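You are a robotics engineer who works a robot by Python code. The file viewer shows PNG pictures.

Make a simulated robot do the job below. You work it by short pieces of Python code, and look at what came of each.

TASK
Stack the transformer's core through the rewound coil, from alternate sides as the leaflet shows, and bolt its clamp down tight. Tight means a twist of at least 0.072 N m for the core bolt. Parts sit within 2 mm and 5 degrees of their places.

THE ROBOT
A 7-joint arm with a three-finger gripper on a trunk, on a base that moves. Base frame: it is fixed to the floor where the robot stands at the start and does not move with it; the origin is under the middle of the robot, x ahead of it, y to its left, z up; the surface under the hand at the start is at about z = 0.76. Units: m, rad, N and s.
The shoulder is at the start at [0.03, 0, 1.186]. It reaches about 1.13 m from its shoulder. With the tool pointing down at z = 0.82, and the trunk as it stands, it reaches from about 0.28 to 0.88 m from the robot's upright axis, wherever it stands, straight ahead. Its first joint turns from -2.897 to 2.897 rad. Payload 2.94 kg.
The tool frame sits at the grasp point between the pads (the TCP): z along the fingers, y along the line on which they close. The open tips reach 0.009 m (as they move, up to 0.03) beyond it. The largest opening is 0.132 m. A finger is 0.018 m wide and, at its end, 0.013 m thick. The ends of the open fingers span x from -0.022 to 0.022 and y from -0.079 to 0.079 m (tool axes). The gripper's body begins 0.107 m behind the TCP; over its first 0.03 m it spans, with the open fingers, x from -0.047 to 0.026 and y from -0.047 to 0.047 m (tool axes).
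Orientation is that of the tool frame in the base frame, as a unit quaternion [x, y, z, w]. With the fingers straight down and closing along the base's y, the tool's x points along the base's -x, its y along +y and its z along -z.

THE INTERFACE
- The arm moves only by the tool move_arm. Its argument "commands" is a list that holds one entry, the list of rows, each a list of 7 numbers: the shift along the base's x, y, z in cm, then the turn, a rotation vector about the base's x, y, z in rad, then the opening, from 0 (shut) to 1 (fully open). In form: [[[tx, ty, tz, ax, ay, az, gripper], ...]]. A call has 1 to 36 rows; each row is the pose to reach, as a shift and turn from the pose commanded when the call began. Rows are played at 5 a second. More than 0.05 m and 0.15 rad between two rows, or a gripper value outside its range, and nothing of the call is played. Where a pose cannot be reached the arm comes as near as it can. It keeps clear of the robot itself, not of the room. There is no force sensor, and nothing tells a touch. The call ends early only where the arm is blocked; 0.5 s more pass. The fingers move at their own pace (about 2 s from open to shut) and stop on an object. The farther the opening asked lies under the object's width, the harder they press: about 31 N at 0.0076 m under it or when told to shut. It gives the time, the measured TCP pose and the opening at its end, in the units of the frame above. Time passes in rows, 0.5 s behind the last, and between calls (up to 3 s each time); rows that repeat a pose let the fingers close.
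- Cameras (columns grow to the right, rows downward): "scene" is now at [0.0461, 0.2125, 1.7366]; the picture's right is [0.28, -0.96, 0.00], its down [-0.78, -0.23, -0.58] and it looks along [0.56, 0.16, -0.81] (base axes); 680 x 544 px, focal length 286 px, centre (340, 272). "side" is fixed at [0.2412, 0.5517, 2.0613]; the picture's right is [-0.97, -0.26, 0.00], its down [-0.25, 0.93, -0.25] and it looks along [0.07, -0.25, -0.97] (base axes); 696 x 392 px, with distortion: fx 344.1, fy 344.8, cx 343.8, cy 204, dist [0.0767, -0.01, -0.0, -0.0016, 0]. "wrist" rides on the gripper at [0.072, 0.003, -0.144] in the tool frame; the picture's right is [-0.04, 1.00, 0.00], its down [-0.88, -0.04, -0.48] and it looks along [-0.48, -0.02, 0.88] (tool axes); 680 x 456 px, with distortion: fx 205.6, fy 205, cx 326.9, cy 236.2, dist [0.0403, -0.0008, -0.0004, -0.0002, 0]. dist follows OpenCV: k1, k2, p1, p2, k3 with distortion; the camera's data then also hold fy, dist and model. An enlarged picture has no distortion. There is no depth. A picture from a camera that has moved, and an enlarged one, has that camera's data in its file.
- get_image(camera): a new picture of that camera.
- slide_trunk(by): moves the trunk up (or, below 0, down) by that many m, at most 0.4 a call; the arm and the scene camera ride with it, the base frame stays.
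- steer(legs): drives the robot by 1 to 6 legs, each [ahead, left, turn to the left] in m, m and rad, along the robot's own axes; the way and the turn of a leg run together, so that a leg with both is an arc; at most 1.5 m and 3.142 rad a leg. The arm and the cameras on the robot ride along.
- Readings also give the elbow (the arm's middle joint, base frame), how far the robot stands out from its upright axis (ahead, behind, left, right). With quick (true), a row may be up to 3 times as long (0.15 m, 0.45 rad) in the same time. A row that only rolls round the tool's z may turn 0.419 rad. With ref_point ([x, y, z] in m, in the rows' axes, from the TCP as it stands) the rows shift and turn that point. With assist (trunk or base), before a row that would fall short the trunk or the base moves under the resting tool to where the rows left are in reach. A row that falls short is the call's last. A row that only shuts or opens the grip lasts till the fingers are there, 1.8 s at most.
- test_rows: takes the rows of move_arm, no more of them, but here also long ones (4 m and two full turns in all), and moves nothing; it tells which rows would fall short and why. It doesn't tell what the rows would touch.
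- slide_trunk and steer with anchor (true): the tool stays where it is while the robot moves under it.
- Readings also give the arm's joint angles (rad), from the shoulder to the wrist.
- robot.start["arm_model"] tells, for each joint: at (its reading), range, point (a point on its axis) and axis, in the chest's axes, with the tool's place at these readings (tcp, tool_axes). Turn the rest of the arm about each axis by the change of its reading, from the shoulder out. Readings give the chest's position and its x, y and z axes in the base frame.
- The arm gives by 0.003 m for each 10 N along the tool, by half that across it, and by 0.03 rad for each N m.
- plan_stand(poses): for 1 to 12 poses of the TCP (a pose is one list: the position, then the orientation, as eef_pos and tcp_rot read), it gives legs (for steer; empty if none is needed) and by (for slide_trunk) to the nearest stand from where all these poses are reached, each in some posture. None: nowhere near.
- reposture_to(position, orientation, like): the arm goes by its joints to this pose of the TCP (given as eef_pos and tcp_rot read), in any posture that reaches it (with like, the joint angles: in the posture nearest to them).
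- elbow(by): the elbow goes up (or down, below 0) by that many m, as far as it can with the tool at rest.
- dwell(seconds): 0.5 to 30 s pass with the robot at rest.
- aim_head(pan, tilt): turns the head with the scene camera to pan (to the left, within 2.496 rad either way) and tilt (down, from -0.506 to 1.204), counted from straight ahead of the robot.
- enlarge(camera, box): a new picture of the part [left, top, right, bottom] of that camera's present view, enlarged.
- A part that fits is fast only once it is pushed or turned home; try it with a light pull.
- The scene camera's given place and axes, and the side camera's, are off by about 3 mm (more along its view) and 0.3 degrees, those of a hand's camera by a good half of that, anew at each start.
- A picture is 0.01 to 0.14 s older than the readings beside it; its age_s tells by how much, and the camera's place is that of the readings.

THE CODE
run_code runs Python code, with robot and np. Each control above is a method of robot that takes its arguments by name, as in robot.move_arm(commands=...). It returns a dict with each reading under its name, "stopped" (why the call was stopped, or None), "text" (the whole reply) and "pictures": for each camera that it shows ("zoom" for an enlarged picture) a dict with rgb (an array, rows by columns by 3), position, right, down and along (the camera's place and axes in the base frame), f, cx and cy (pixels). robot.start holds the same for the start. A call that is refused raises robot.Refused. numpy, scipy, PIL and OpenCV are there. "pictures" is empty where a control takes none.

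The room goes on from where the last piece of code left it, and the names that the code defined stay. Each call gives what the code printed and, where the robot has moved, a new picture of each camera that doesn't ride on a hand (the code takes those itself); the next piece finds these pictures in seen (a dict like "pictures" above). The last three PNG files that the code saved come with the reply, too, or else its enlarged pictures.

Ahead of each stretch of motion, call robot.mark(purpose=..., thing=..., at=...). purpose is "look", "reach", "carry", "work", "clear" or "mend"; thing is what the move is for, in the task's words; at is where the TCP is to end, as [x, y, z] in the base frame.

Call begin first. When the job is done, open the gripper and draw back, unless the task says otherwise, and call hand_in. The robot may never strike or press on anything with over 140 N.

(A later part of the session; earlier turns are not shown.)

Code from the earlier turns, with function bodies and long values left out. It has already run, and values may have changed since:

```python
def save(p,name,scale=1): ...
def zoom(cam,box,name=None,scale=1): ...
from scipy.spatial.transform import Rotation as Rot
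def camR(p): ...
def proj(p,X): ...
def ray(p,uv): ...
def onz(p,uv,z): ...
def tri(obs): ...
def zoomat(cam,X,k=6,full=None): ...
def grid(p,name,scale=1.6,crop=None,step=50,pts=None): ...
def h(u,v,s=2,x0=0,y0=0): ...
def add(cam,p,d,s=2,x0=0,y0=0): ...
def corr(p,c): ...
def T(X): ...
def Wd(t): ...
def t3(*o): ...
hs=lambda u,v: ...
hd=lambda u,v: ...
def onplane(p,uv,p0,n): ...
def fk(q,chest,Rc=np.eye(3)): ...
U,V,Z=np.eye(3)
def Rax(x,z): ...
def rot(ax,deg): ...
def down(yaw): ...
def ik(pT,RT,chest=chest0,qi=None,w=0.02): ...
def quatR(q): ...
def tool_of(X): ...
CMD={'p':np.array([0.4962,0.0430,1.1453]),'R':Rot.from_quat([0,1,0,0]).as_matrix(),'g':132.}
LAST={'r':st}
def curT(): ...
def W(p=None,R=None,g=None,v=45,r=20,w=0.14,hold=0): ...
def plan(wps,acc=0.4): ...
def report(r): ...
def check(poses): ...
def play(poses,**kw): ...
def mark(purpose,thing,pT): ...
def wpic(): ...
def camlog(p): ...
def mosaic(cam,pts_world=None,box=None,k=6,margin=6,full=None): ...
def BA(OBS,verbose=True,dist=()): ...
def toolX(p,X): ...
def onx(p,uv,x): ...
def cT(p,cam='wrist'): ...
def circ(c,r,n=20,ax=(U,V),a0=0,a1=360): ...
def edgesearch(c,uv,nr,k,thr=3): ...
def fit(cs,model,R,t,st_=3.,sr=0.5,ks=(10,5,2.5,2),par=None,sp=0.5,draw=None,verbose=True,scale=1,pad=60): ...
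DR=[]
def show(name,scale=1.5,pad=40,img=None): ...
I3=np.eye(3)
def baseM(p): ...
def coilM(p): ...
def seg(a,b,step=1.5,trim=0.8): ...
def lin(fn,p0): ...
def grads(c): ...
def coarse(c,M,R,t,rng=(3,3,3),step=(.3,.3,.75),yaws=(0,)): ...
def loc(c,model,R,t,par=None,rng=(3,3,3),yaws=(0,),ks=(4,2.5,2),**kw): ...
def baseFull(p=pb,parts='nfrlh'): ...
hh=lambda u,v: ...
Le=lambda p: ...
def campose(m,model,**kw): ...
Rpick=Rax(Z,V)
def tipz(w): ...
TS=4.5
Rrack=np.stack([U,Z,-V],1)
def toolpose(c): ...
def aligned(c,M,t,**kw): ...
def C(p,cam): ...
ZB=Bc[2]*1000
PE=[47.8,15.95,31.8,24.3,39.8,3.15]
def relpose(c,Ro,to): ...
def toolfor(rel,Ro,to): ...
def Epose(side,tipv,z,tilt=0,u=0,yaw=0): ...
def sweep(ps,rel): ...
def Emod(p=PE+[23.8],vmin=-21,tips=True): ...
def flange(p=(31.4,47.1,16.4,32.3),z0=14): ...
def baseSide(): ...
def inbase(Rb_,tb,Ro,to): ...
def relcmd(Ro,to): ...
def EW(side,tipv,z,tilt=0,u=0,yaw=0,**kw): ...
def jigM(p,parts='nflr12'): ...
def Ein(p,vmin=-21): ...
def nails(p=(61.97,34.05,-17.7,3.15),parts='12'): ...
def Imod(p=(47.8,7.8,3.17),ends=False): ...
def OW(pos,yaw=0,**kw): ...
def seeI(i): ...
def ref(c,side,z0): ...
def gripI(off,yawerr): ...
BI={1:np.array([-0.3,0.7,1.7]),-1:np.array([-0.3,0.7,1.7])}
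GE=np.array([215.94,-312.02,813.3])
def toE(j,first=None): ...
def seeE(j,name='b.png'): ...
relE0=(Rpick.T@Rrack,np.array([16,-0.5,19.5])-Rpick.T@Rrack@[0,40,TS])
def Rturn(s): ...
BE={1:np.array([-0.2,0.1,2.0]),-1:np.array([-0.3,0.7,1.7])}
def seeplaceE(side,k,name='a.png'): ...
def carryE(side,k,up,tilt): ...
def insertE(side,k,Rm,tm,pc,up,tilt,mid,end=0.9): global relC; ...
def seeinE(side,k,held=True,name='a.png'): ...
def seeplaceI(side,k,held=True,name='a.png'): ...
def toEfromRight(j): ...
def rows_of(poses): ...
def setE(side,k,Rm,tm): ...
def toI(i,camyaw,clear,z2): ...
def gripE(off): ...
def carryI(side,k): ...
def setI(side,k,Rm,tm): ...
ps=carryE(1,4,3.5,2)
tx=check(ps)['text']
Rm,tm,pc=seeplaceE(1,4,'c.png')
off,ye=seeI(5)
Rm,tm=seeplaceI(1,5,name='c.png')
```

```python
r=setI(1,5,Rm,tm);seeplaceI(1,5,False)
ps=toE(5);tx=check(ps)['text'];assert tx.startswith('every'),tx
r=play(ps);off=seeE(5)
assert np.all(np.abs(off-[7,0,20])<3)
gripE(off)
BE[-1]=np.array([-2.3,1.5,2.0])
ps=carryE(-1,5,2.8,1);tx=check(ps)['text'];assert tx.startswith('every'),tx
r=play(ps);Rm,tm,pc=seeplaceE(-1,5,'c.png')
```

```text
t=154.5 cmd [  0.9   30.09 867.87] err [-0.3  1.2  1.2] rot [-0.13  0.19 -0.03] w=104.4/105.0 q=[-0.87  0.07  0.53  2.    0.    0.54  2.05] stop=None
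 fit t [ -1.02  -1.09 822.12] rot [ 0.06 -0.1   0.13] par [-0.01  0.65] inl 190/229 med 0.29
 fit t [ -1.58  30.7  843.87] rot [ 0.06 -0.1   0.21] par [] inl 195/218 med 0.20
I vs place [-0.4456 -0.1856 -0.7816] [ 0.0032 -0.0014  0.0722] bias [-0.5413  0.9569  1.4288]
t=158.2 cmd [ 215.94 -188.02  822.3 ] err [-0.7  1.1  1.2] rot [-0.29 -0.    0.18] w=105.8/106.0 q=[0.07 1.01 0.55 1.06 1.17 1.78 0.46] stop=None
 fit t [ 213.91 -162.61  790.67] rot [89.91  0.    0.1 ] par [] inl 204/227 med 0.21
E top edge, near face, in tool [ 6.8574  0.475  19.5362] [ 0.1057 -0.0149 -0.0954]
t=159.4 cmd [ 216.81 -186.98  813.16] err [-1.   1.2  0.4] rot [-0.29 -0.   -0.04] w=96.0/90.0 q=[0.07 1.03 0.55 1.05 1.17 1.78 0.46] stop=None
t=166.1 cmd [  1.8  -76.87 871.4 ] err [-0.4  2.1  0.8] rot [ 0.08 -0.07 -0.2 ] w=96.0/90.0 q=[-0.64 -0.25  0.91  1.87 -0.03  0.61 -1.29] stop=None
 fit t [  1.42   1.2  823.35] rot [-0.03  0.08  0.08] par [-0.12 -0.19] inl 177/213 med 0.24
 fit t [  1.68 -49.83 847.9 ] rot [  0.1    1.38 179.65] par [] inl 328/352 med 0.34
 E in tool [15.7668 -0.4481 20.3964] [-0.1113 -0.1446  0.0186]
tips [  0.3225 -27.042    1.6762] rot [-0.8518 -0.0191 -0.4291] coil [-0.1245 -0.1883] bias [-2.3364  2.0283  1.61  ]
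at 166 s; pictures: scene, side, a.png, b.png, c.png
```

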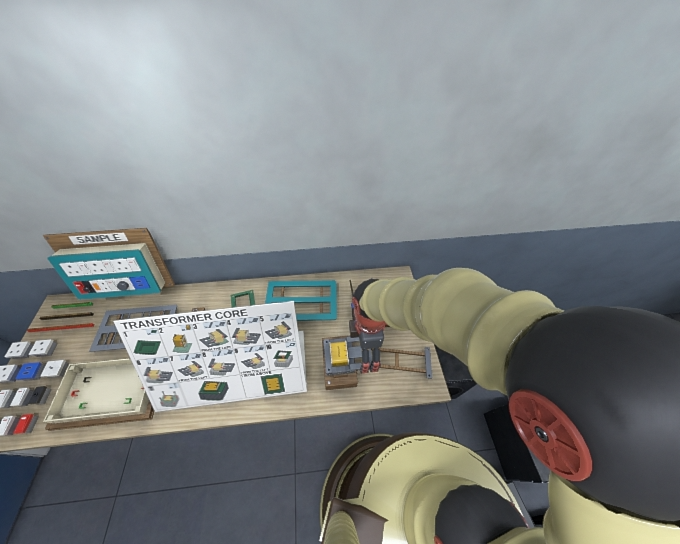

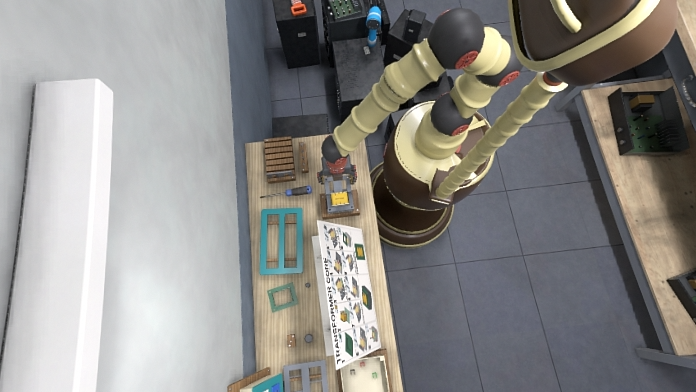

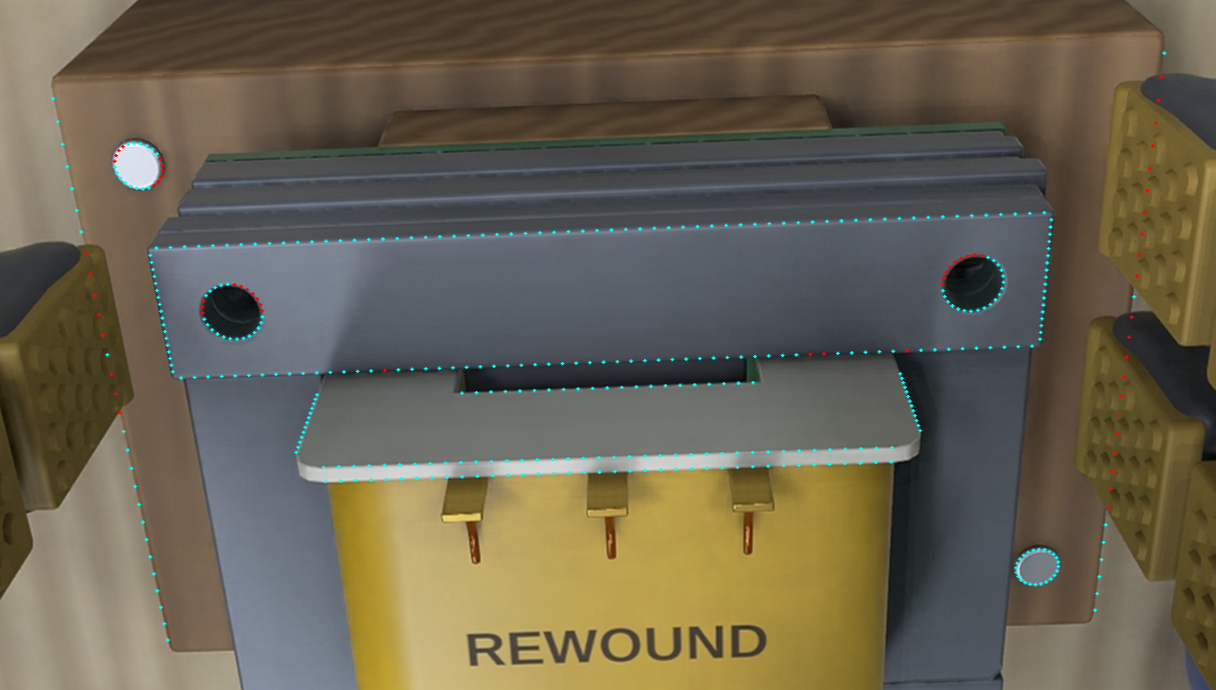

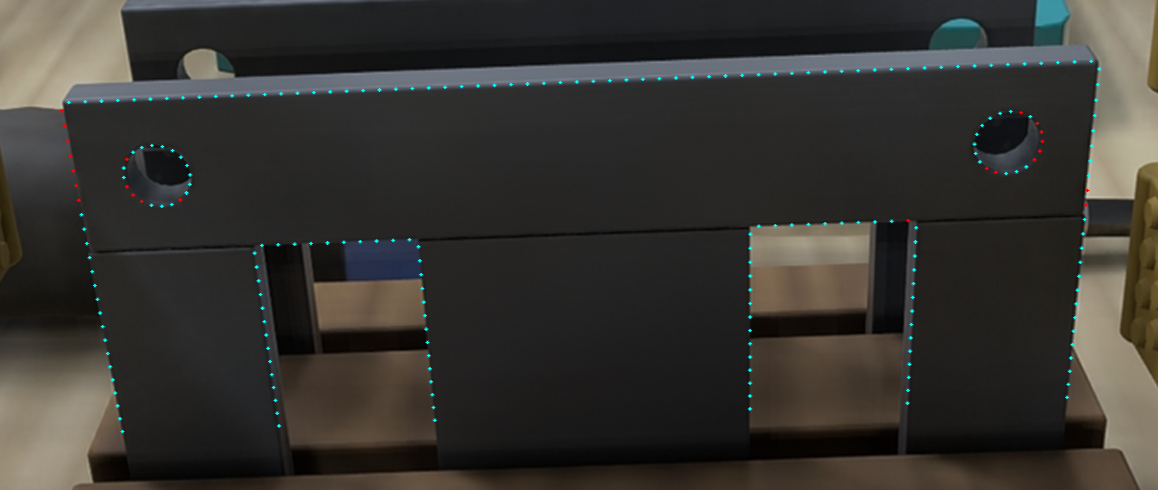

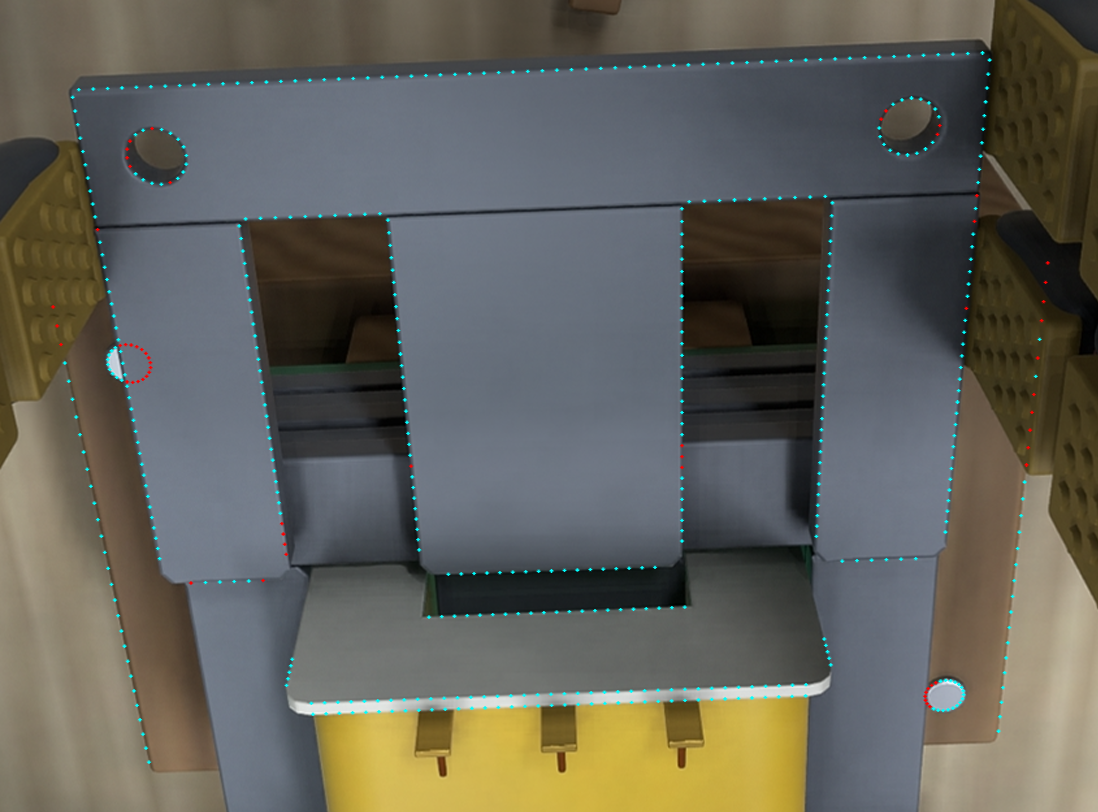

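```python
r=insertE(-1,5,Rm,tm,pc,2.2,0.7,1.8,0.7);Rm,tm=seeinE(-1,5)
assert np.all(np.abs(tm-[0,0,ZB+5*TS+.5])<1.7)
def setE(side,k,Rm,tm):
    p,R=curT();d=tm-[0,0,ZB+k*TS-0.08*k];zs=(Rm@[0,24,0])[2]+d[2];S=I3 if side>0 else rot(Z,180)
    yaw=Rot.from_matrix(Rm@S.T).as_rotvec(degrees=True)[2]
    q=p+[-0.05-d[0],-d[1]+0.15*side,-zs-0.05];Rq=R if abs(yaw)<.25 else rot(Z,-yaw*.7)@R;g=CMD['g']
    return play([(np.array([q[0],q[1],(p[2]+q[2])/2]),Rq,g),(q,Rq,g),(q,Rq,105)])
r=setE(-1,5,Rm,tm);seeinE(-1,5,False,'a.png')
r=play(toI(6,90,890,860));off,ye=seeI(6)
assert np.all(np.abs(off-[0,0,28])<3.5)
BI[-1]=np.array([-2.0,1.4,1.9])
gripI(off,ye);r=play(carryI(-1,6));Rm,tm=seeplaceI(-1,6,name='c.png')
```

```text
t=168.0 cmd [  1.86 -26.47 869.68] err [0.4 1.5 1.1] rot [ 0.02  0.17 -0.22] w=96.0/90.0 q=[-0.74 -0.21  0.9   1.83 -0.    0.62 -1.21] stop=None
 fit t [  1.41   1.75 822.6 ] rot [0.06 0.03 0.12] par [0.01 0.02] inl 180/227 med 0.29
 fit t [  1.88   0.59 846.72] rot [  -0.47    0.   -179.75] par [] inl 181/211 med 0.26
 E in tool [15.8782 -0.4895 20.2709]
E vs place [ 0.4538 -1.1312  1.6297] rot [-0.0595  0.268   0.1351] coil [0.0092 0.0241] bias [-1.7769  1.2811  2.4774]
t=169.3 cmd [  1.36 -25.49 867.58] err [-0.1  2.5  0.3] rot [ 0.08  0.08 -0.22] w=104.9/105.0 q=[-0.75 -0.21  0.9   1.83 -0.    0.61 -1.21] stop=None
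 fit t [  1.4    1.02 824.08] rot [-0.    0.04  0.06] par [0.04 0.02] inl 188/227 med 0.30
 fit t [  1.65   0.85 846.56] rot [  -0.07    0.   -179.78] par [] inl 172/211 med 0.28
E vs place [ 0.2345 -0.1741 -0.0219] rot [0.0046 0.0014 0.1598] coil [0.0407 0.023 ] bias [-1.3793  1.078   2.0662]
t=171.9 cmd [ -23.19 -271.06  800.14] err [-0.8  0.8  2.5] rot [0.1  0.05 0.2 ] w=104.9/105.0 q=[-0.1  -0.17  1.    1.89  0.    0.43 -1.65] stop=None
 fit t [ -25.78 -269.58  769.62] rot [  0.03  -0.01 -12.4 ] par [] inl 201/218 med 0.25
I top centre in tool [ 1.4329 -0.2502 28.3889] yaw -0.08641732081005198
t=173.8 cmd [ -23.64 -272.42  791.05] err [0.5 3.  1.7] rot [-0.2  -0.11  0.2 ] w=95.7/91.0 q=[-0.1  -0.16  1.01  1.88 -0.    0.4  -1.64] stop=None
t=177.4 cmd [  1.55 -36.   874.27] err [-2.2  0.9  0.9] rot [-0.09 -0.06 -0.1 ] w=95.7/91.0 q=[-0.72 -0.21  0.86  1.87 -0.    0.62 -1.24] stop=None
 fit t [  0.92   0.54 823.11] rot [-0.08  0.04  0.12] par [ 0.13 -0.04] inl 165/211 med 0.37
 fit t [  0.66 -33.79 852.13] rot [-0.05 -0.11 -0.08] par [] inl 139/218 med 0.46
 I in tool [-0.4614 -0.3507 19.2797]
I vs place [-0.3439 -2.3728  1.9664] [ 0.0295 -0.1572 -0.2013] bias [-2.3073  1.1691  1.7454]
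at 177 s; pictures: scene, side, a.png, b.png, c.png
```

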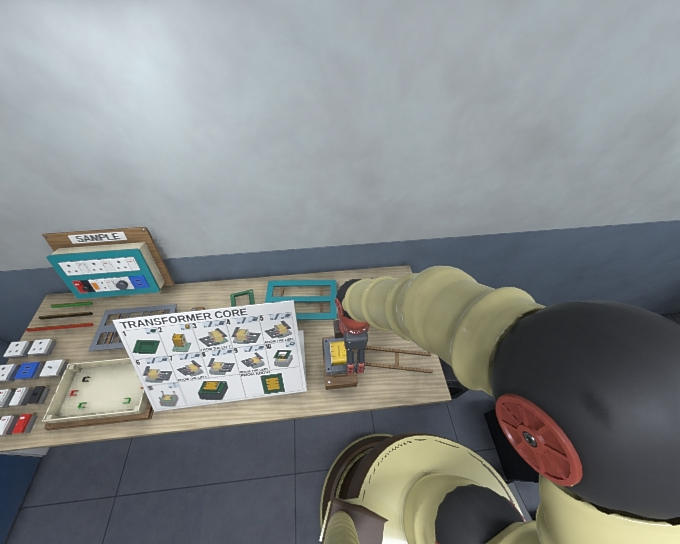

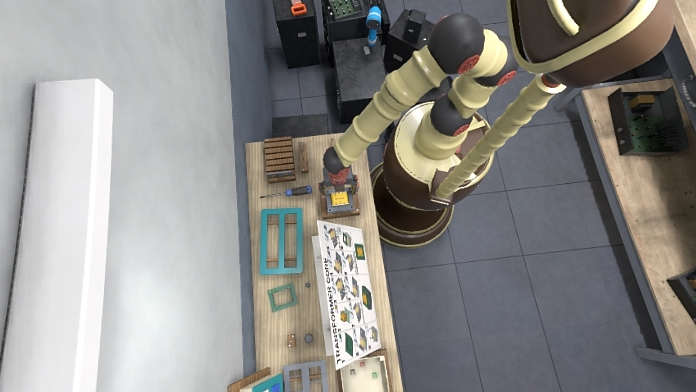

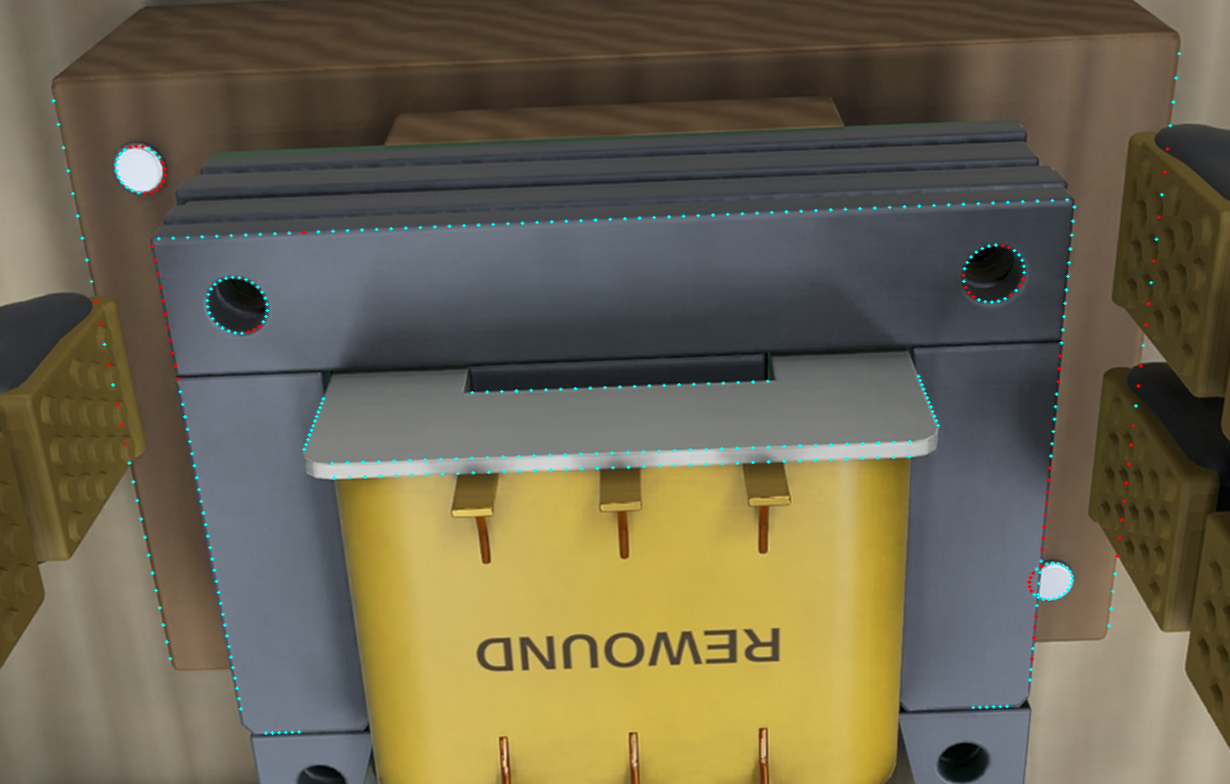

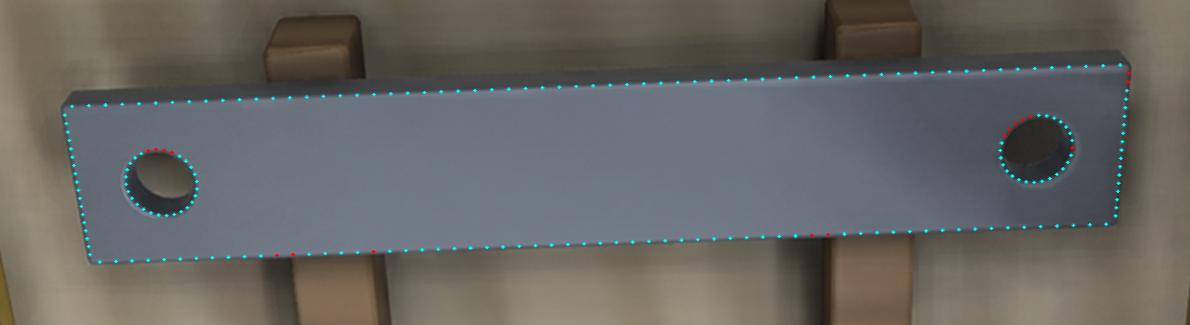

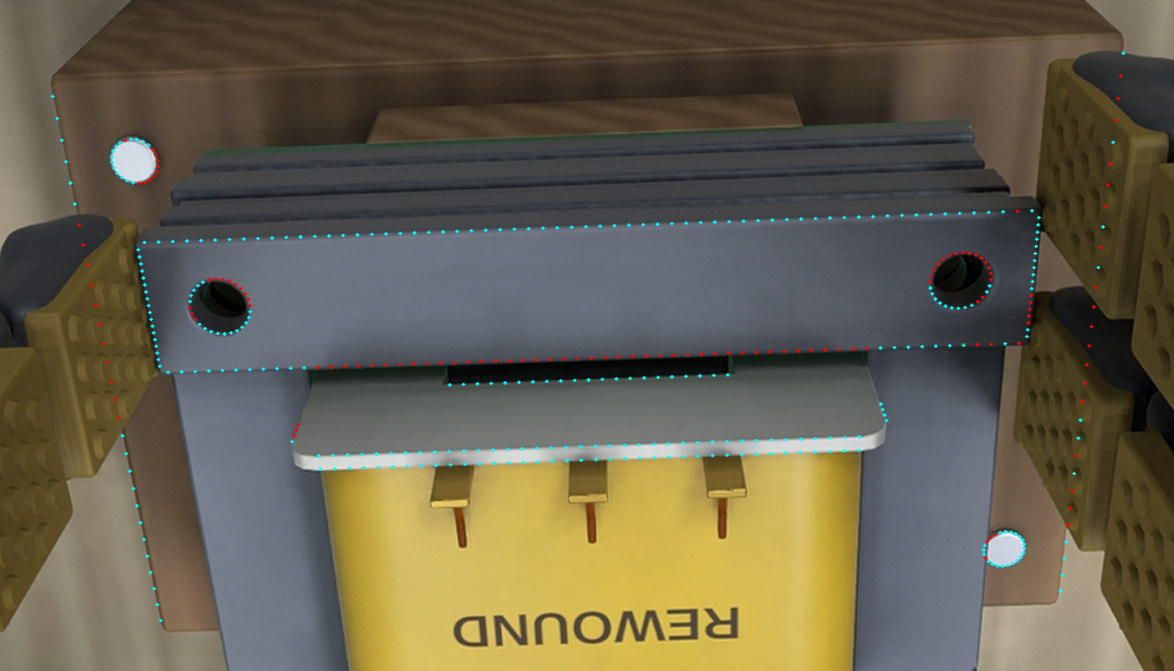

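```python
r=setI(-1,6,Rm,tm); seeplaceI(-1,6,False)
import inspect
```

```text
t=178.7 cmd [  1.49 -33.43 871.6 ] err [-0.8  0.1  0.7] rot [-0.16  0.03 -0.22] w=104.1/105.0 q=[-0.73 -0.2   0.86  1.87 -0.    0.61 -1.23] stop=None
 fit t [ -0.18   0.9  823.78] rot [-0.03  0.01  0.12] par [ 0.1  -0.07] inl 182/221 med 0.29
 fit t [  0.26 -32.14 850.63] rot [-0.02  0.01  0.13] par [] inl 174/218 med 0.34
I vs place [ 0.3715 -1.058  -0.1625] [0.005  0.0016 0.0105] bias [-1.5117  0.4416  1.3945]
at 179 s; pictures: scene, side, a.png
```

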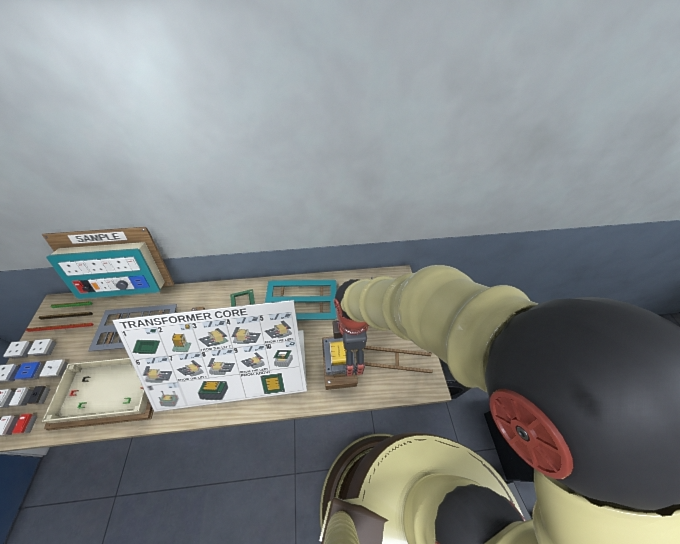

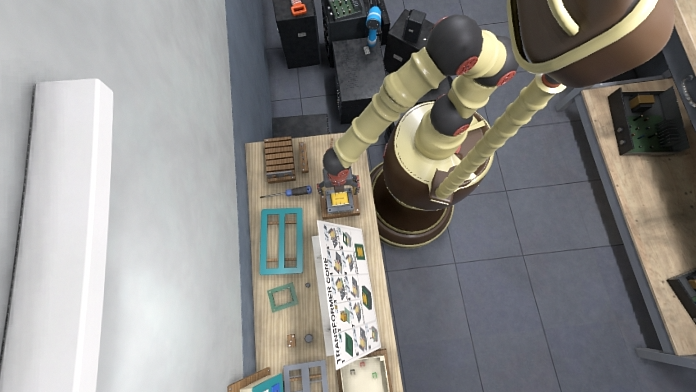

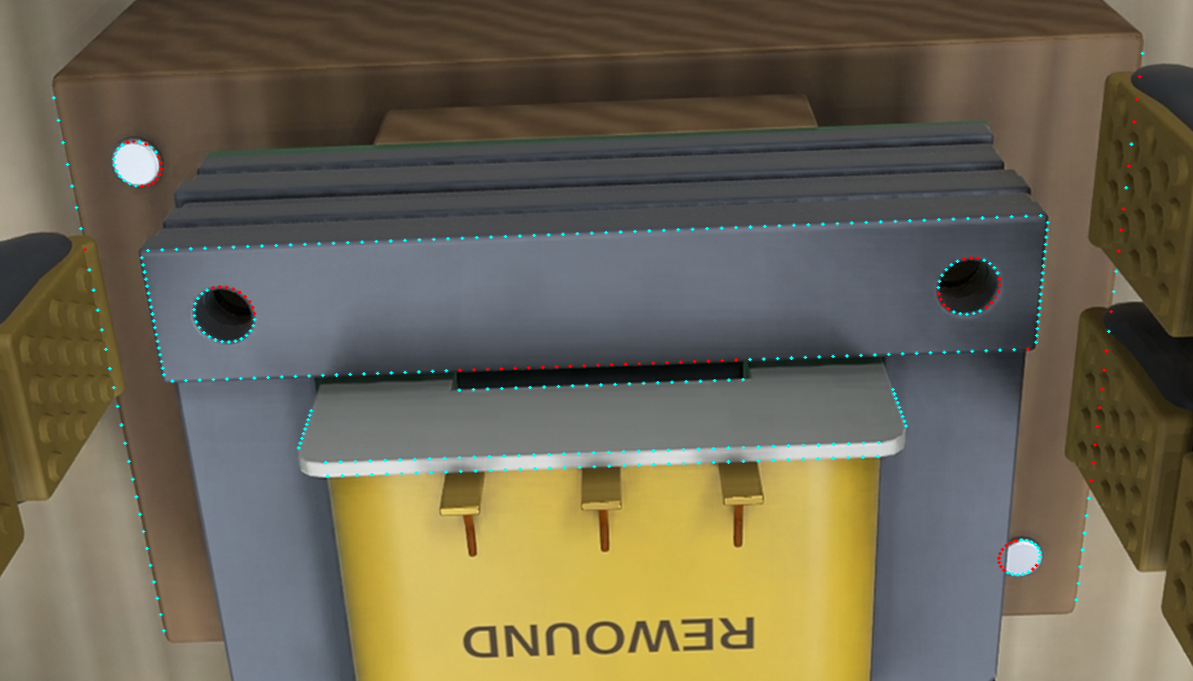

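```python
p,R=curT();mark('mend','I sheet',p+[0,0.9,0])
q=p+[-0.2,1.0,0.2]
play([(p,R,91),(q,R,91),(q,R,91),(q,R,105)])
seeplaceI(-1,6,False)
```

```text
t=180.7 cmd [  1.29 -32.43 871.8 ] err [0.4 0.2 1.6] rot [ 0.25  0.03 -0.22] w=104.1/105.0 q=[-0.73 -0.2   0.86  1.87  0.01  0.61 -1.24] stop=None
 fit t [ -0.46   1.56 822.72] rot [-0.02  0.02  0.12] par [ 0.07 -0.1 ] inl 182/221 med 0.30
 fit t [ -0.5  -30.6  849.56] rot [-0.02  0.02  0.11] par [] inl 166/218 med 0.34
I vs place [-0.1132 -0.177  -0.171 ] [ 0.0053  0.0019 -0.0088] bias [-1.5623  0.4751  1.4932]
at 181 s; pictures: scene, side, a.png
```

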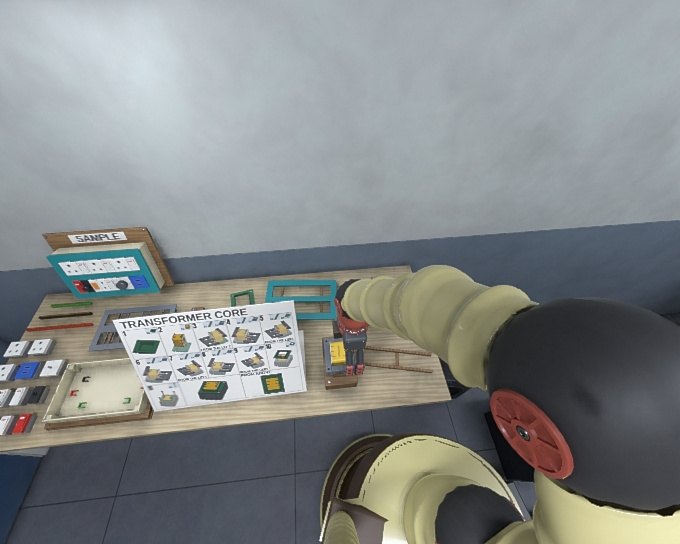

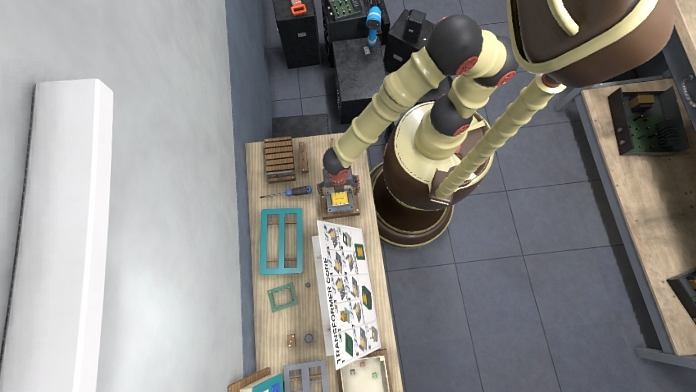

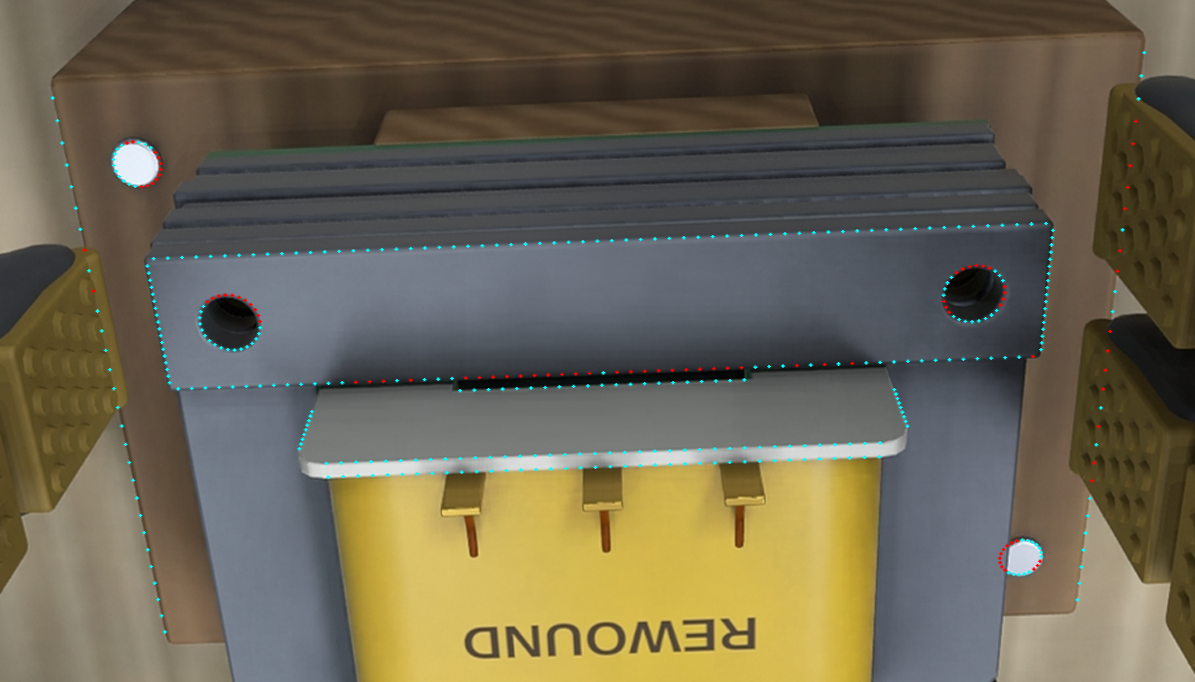

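```python
ps=toEfromRight(6);t=check(ps)['text'];print(t[:200]);print(GE,len(ps))
assert t.startswith('every')
play(ps);off=seeE(6)
```

```text
every row is in reach
[ 215.94 -312.02  813.3 ] 30
t=187.2 cmd [ 215.94 -163.02  822.3 ] err [-0.8  1.8  5.4] rot [-3.03  0.01  0.03] w=105.7/106.0 q=[0.03 0.96 0.53 1.15 1.18 1.72 0.46] stop=None
 fit t [ 214.67 -138.85  790.93] rot [89.93  0.07  0.19] par [] inl 203/227 med 0.29
E top edge, near face, in tool [ 2.841   0.5934 18.2537] [ 3.0056 -0.0722  0.0496]
at 187 s; pictures: scene, side, b.png
```

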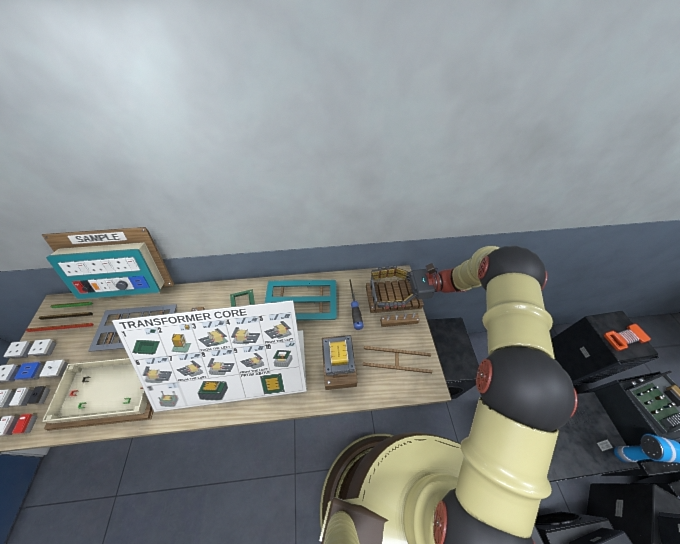

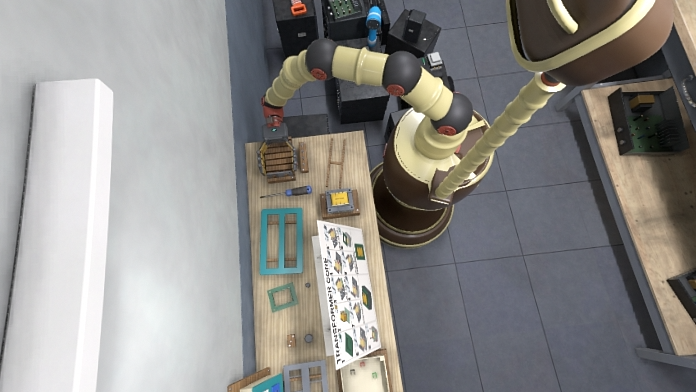

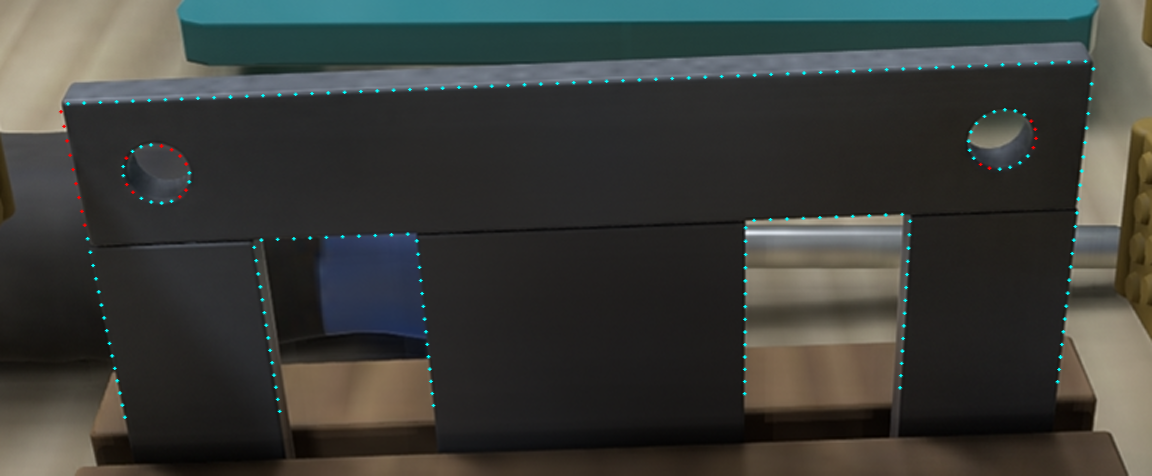

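```python
a=zoomat('scene',Wd([215,-280,790]));b=zoomat('side',Wd([215,-250,790]))
print(relE0,BE)
```

```text
(array([[ 0.,  1.,  0.],
       [ 1.,  0.,  0.],
       [ 0.,  0., -1.]]), array([-24. ,  -0.5,  24. ])) {1: array([-0.4,  0.5,  2.3]), -1: array([-2.3,  1.5,  2. ])}
at 187 s; pictures: 580_zoom.png, 582_zoom.png
```

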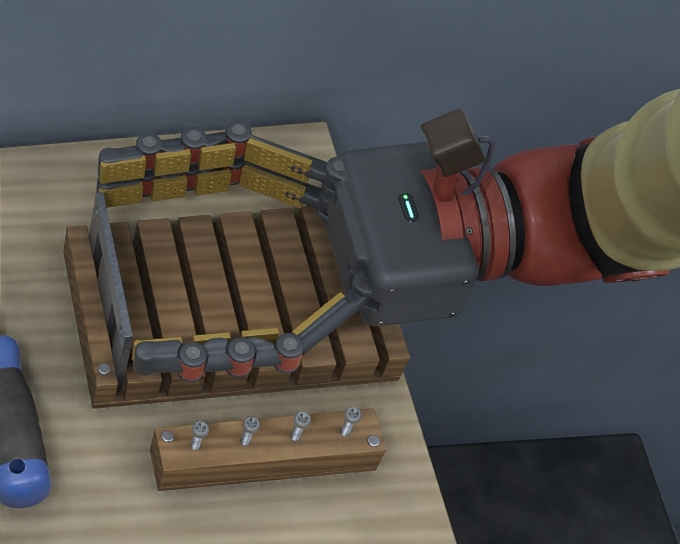

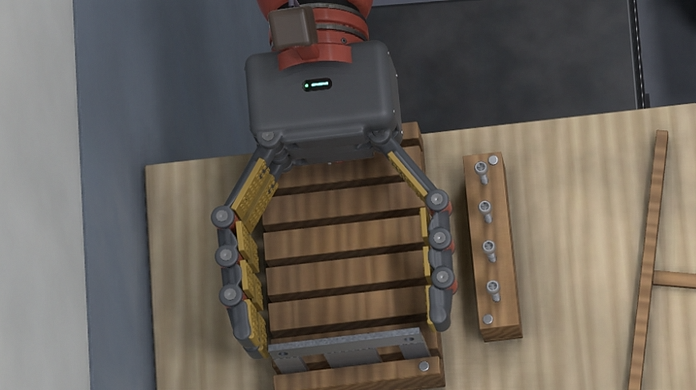

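```python
edge=GE+[0,150,0]+Rpick@np.array([16,-0.4,18.5])
Rp=rot(U,-10)@Rpick;gp=edge-Rp@np.array([14,0.0,13.5]);print(edge,gp,Rp[:,2])
mark('mend','E sheet',gp)
p,R=curT()
ps=plan([W(gp+[0,0,3],Rp,104,v=10,r=1),W(gp,Rp,103,v=10)])
play(ps)
off=seeE(6)
```

```text
[ 215.54 -143.52  829.3 ] [ 215.54   -159.246   817.8569] [ 0.      0.9848 -0.1736]
t=188.9 cmd [ 215.54 -159.25  817.86] err [-0.1  1.5  1.8] rot [0.13 0.31 0.18] w=102.8/103.0 q=[0.02 0.9  0.54 1.19 1.13 1.61 0.46] stop=None
 fit t [ 214.9  -138.2   790.19] rot [89.94  0.01  0.2 ] par [] inl 199/227 med 0.33
E top edge, near face, in tool [14.4588  0.7628 13.7728] [ 9.9506 -0.391  -0.0696]
at 189 s; pictures: scene, side, b.png
```

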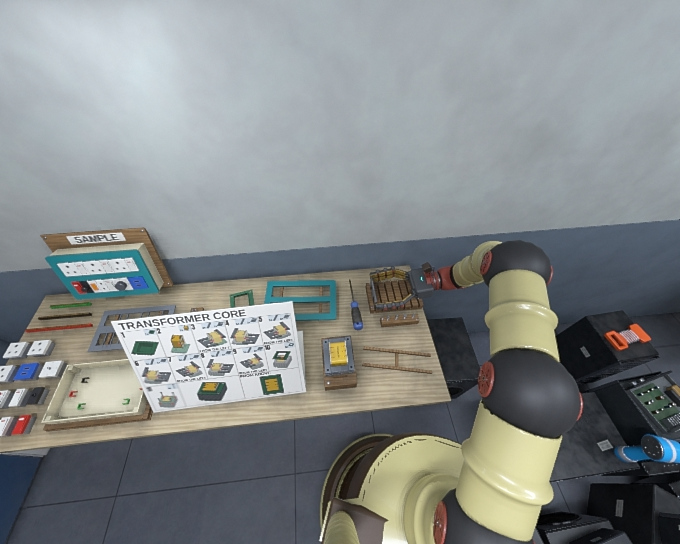

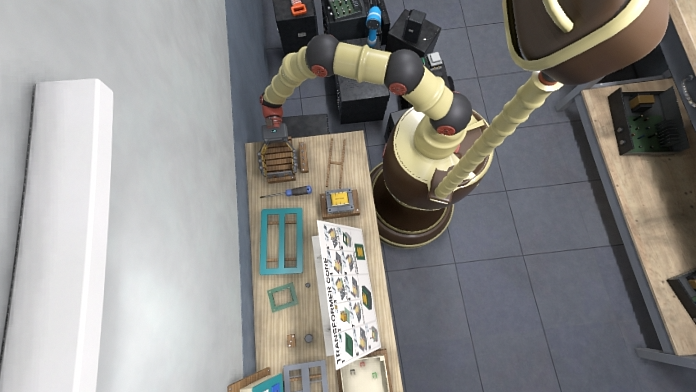

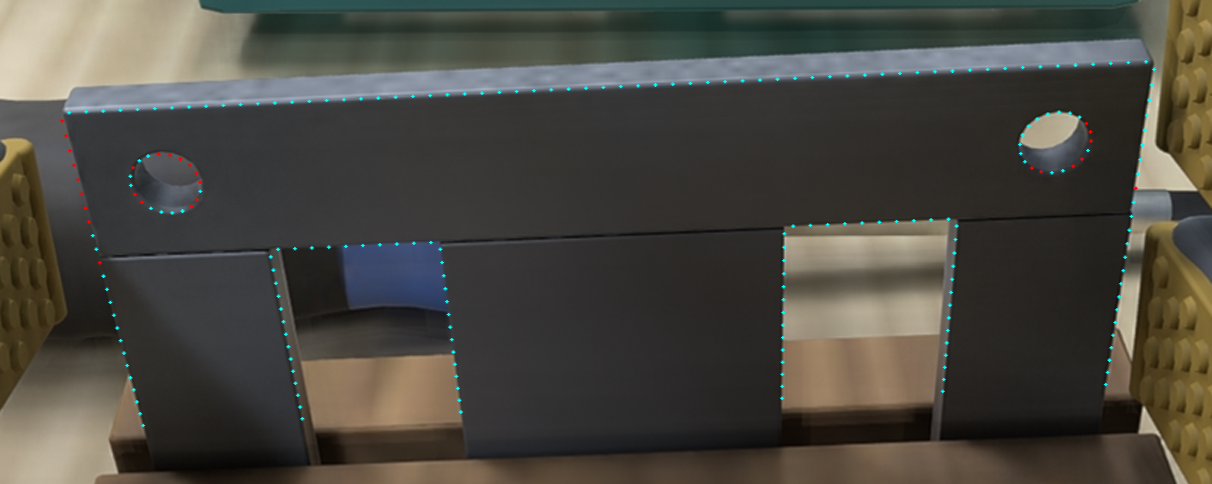

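```python
p,R=curT();g=p+R@np.array([0,off[1]+0.4,0])
play([(g,R,103),(g,R,90)]);assert 0.094<LAST['r']['width']<0.0975
mark('carry','E sheet',g+[0,-50,0])
play(plan([W(g+[0,0,31],v=14,r=4),W(g+[0,-50,31],v=25,r=4),W(g+[0,-50,25],v=10)]))
m=mosaic('wrist',box=[245,190,410,330]);grid(m,'a.png',1.3)
a=zoomat('scene',Wd([215,-200,800]))
```

```text
t=190.9 cmd [ 216.7  -159.25  817.86] err [-0.7  0.2  1.2] rot [-0.17  0.31  0.13] w=96.1/90.0 q=[0.02 0.9  0.54 1.19 1.13 1.61 0.47] stop=None
t=192.5 cmd [ 216.7  -209.25  842.86] err [-1.6  1.   1.8] rot [-0.08  0.17  0.15] w=96.1/90.0 q=[0.09 0.9  0.51 1.16 1.07 1.67 0.5 ] stop=None
at 193 s; pictures: scene, side, a.png
```

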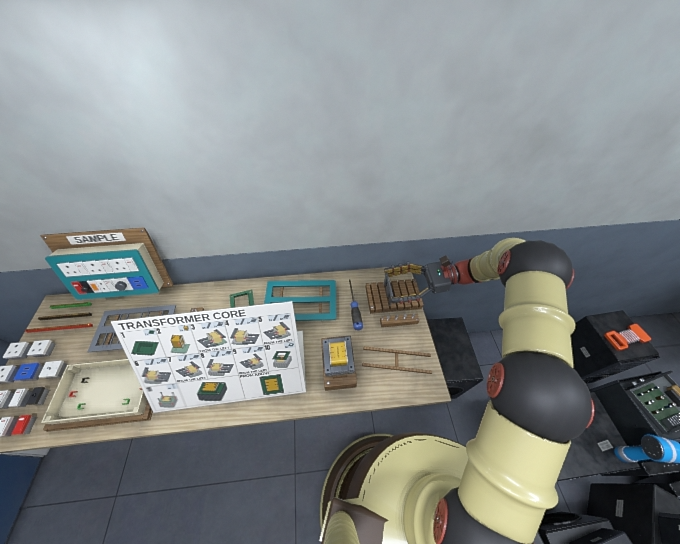

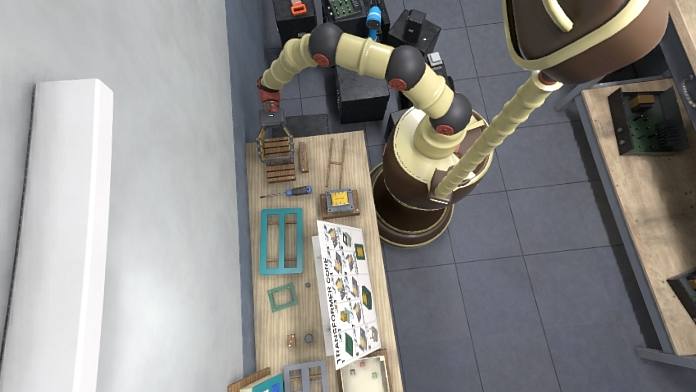

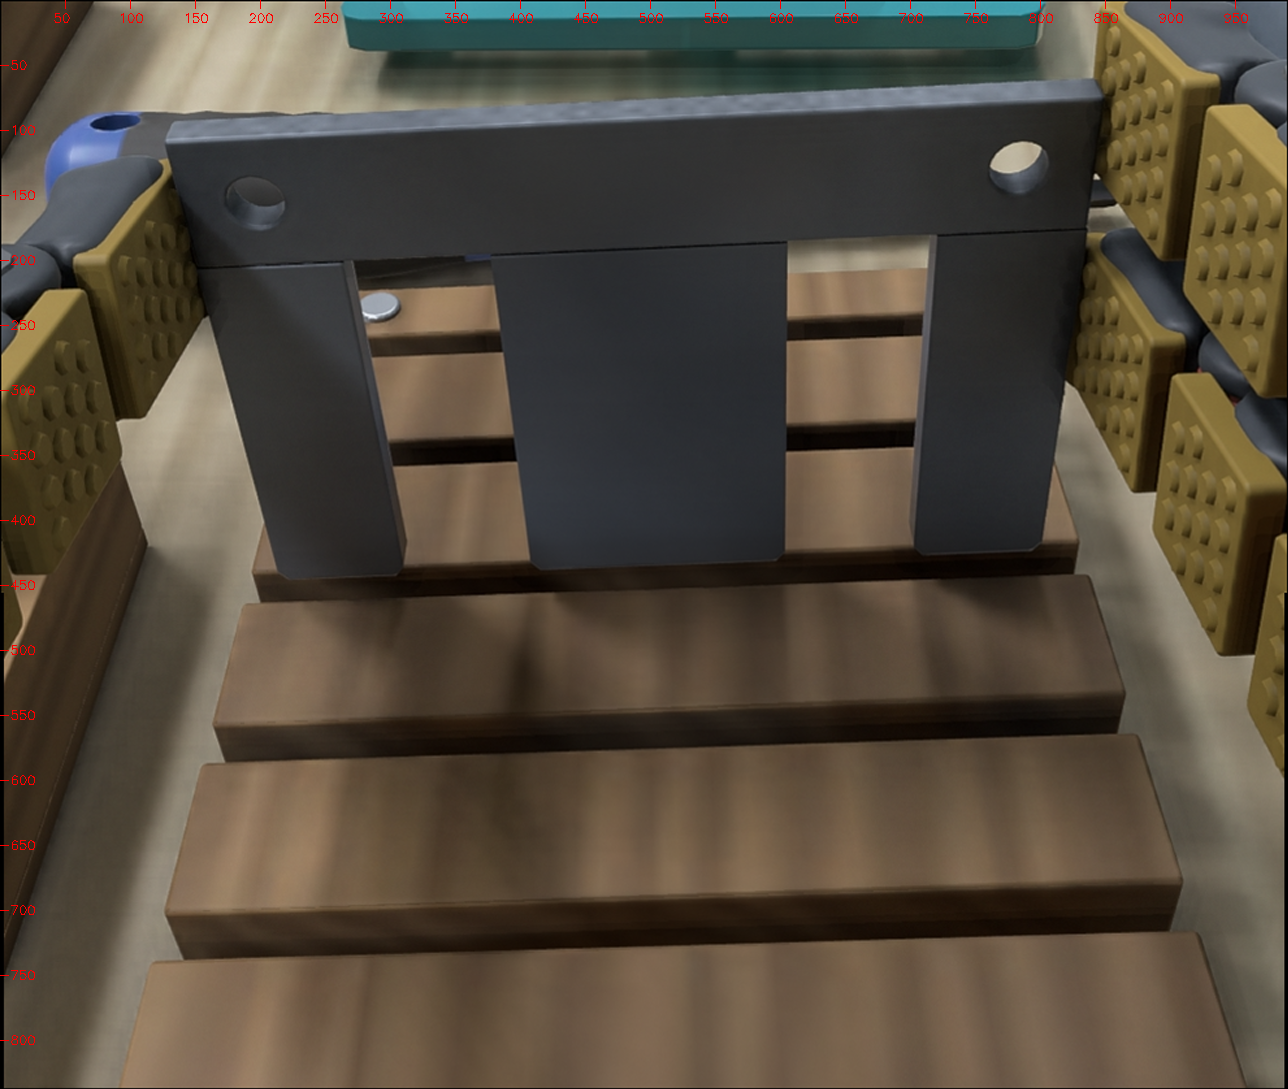

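```python
c=cT(m);DR.clear()
Rr,tt,_=loc(c,Emod(PE+[24],vmin=-22,tips=False),Rrack,[214.5,-188.0,815.5],sr=np.array([1,.3,.5]))
print('near face tip',tt+Rr@[0,-24,TS],'far',tt+Rr@[0,-24,0])
for z in (787,788,789):
    print(z,[onz(c,q,z).round(1) for q in ((190,464),(838,442),(195,441),(828,418))])
show('a.png',1.2)
```

```text
fit t [ 213.34 -187.39  814.58] rot [89.48  0.02  0.4 ] par [] inl 298/325 med 0.24
near face tip [ 213.4662 -192.1031  790.6228] far [ 213.4453 -187.6034  790.582 ]
787 [array([ 160.8, -192.4,  787. ]), array([ 267.7, -192.6,  787. ]), array([ 160.6, -187.2,  787. ]), array([ 267.3, -187. ,  787. ])]
788 [array([ 161.2, -193.4,  788. ]), array([ 267.4, -193.5,  788. ]), array([ 161. , -188.2,  788. ]), array([ 266.9, -188. ,  788. ])]
789 [array([ 161.5, -194.3,  789. ]), array([ 267. , -194.5,  789. ]), array([ 161.4, -189.1,  789. ]), array([ 266.6, -189. ,  789. ])]
at 193 s; pictures: a.png
```

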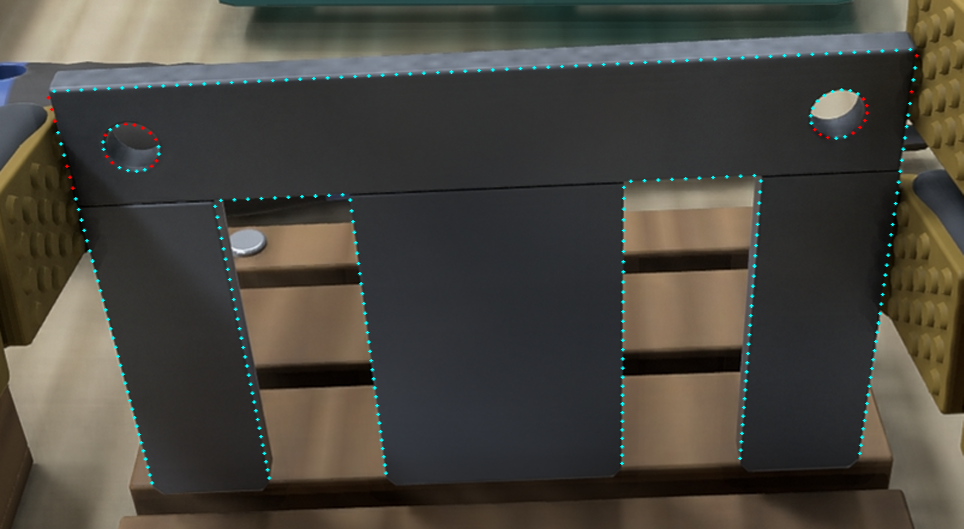

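```python
for z in (786,787,788,789):
    print(z,[round(onz(c,q,z)[1],2) for q in ((290,259),(300,339),(195,441),(164,556),(127,702))],[round(onz(c,q,z)[1],2) for q in ((290,274),(302,358),(190,464),(155,588),(117,740))])
```

```text
786 [np.float64(-135.93), np.float64(-160.7), np.float64(-186.19), np.float64(-210.75), np.float64(-236.14)] [np.float64(-140.87), np.float64(-166.02), np.float64(-191.5), np.float64(-216.8), np.float64(-241.91)]
787 [np.float64(-137.25), np.float64(-161.85), np.float64(-187.18), np.float64(-211.57), np.float64(-236.79)] [np.float64(-142.15), np.float64(-167.14), np.float64(-192.45), np.float64(-217.58), np.float64(-242.52)]
788 [np.float64(-138.57), np.float64(-163.01), np.float64(-188.16), np.float64(-212.39), np.float64(-237.45)] [np.float64(-143.44), np.float64(-168.26), np.float64(-193.4), np.float64(-218.36), np.float64(-243.13)]
789 [np.float64(-139.88), np.float64(-164.16), np.float64(-189.14), np.float64(-213.21), np.float64(-238.1)] [np.float64(-144.72), np.float64(-169.37), np.float64(-194.34), np.float64(-219.14), np.float64(-243.74)]
at 193 s; pictures: none, as the robot has not moved
```

```python
p,R=curT();q=p+[0,0,-24.6]
play(plan([W(p+[0,0,-6],v=4,r=1),W(q,v=9)])+[(q,R,104)])
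g4=GE+[0.5,100,0];mark('reach','E sheet',g4)
play(plan([W(g4+[0,-1,4],Rpick,105,v=10)]))
off=seeE(4)
```

```text
t=194.0 cmd [ 216.7  -209.25  818.26] err [-1.5  2.1  2.3] rot [-0.3   0.22  0.14] w=103.8/104.0 q=[0.09 0.94 0.51 1.13 1.07 1.66 0.49] stop=None
t=195.3 cmd [ 216.44 -213.02  817.3 ] err [-0.9  1.4  2. ] rot [-0.07 -0.05 -0.04] w=103.8/105.0 q=[0.1  1.06 0.49 1.06 1.14 1.81 0.48] stop=None
 fit t [ 214.16 -187.97  789.9 ] rot [89.95 -0.    0.04] par [] inl 199/227 med 0.27
E top edge, near face, in tool [11.1736 -0.4205 19.7766] [ 0.0447 -0.0422 -0.0426]
at 195 s; pictures: scene, side, b.png
```

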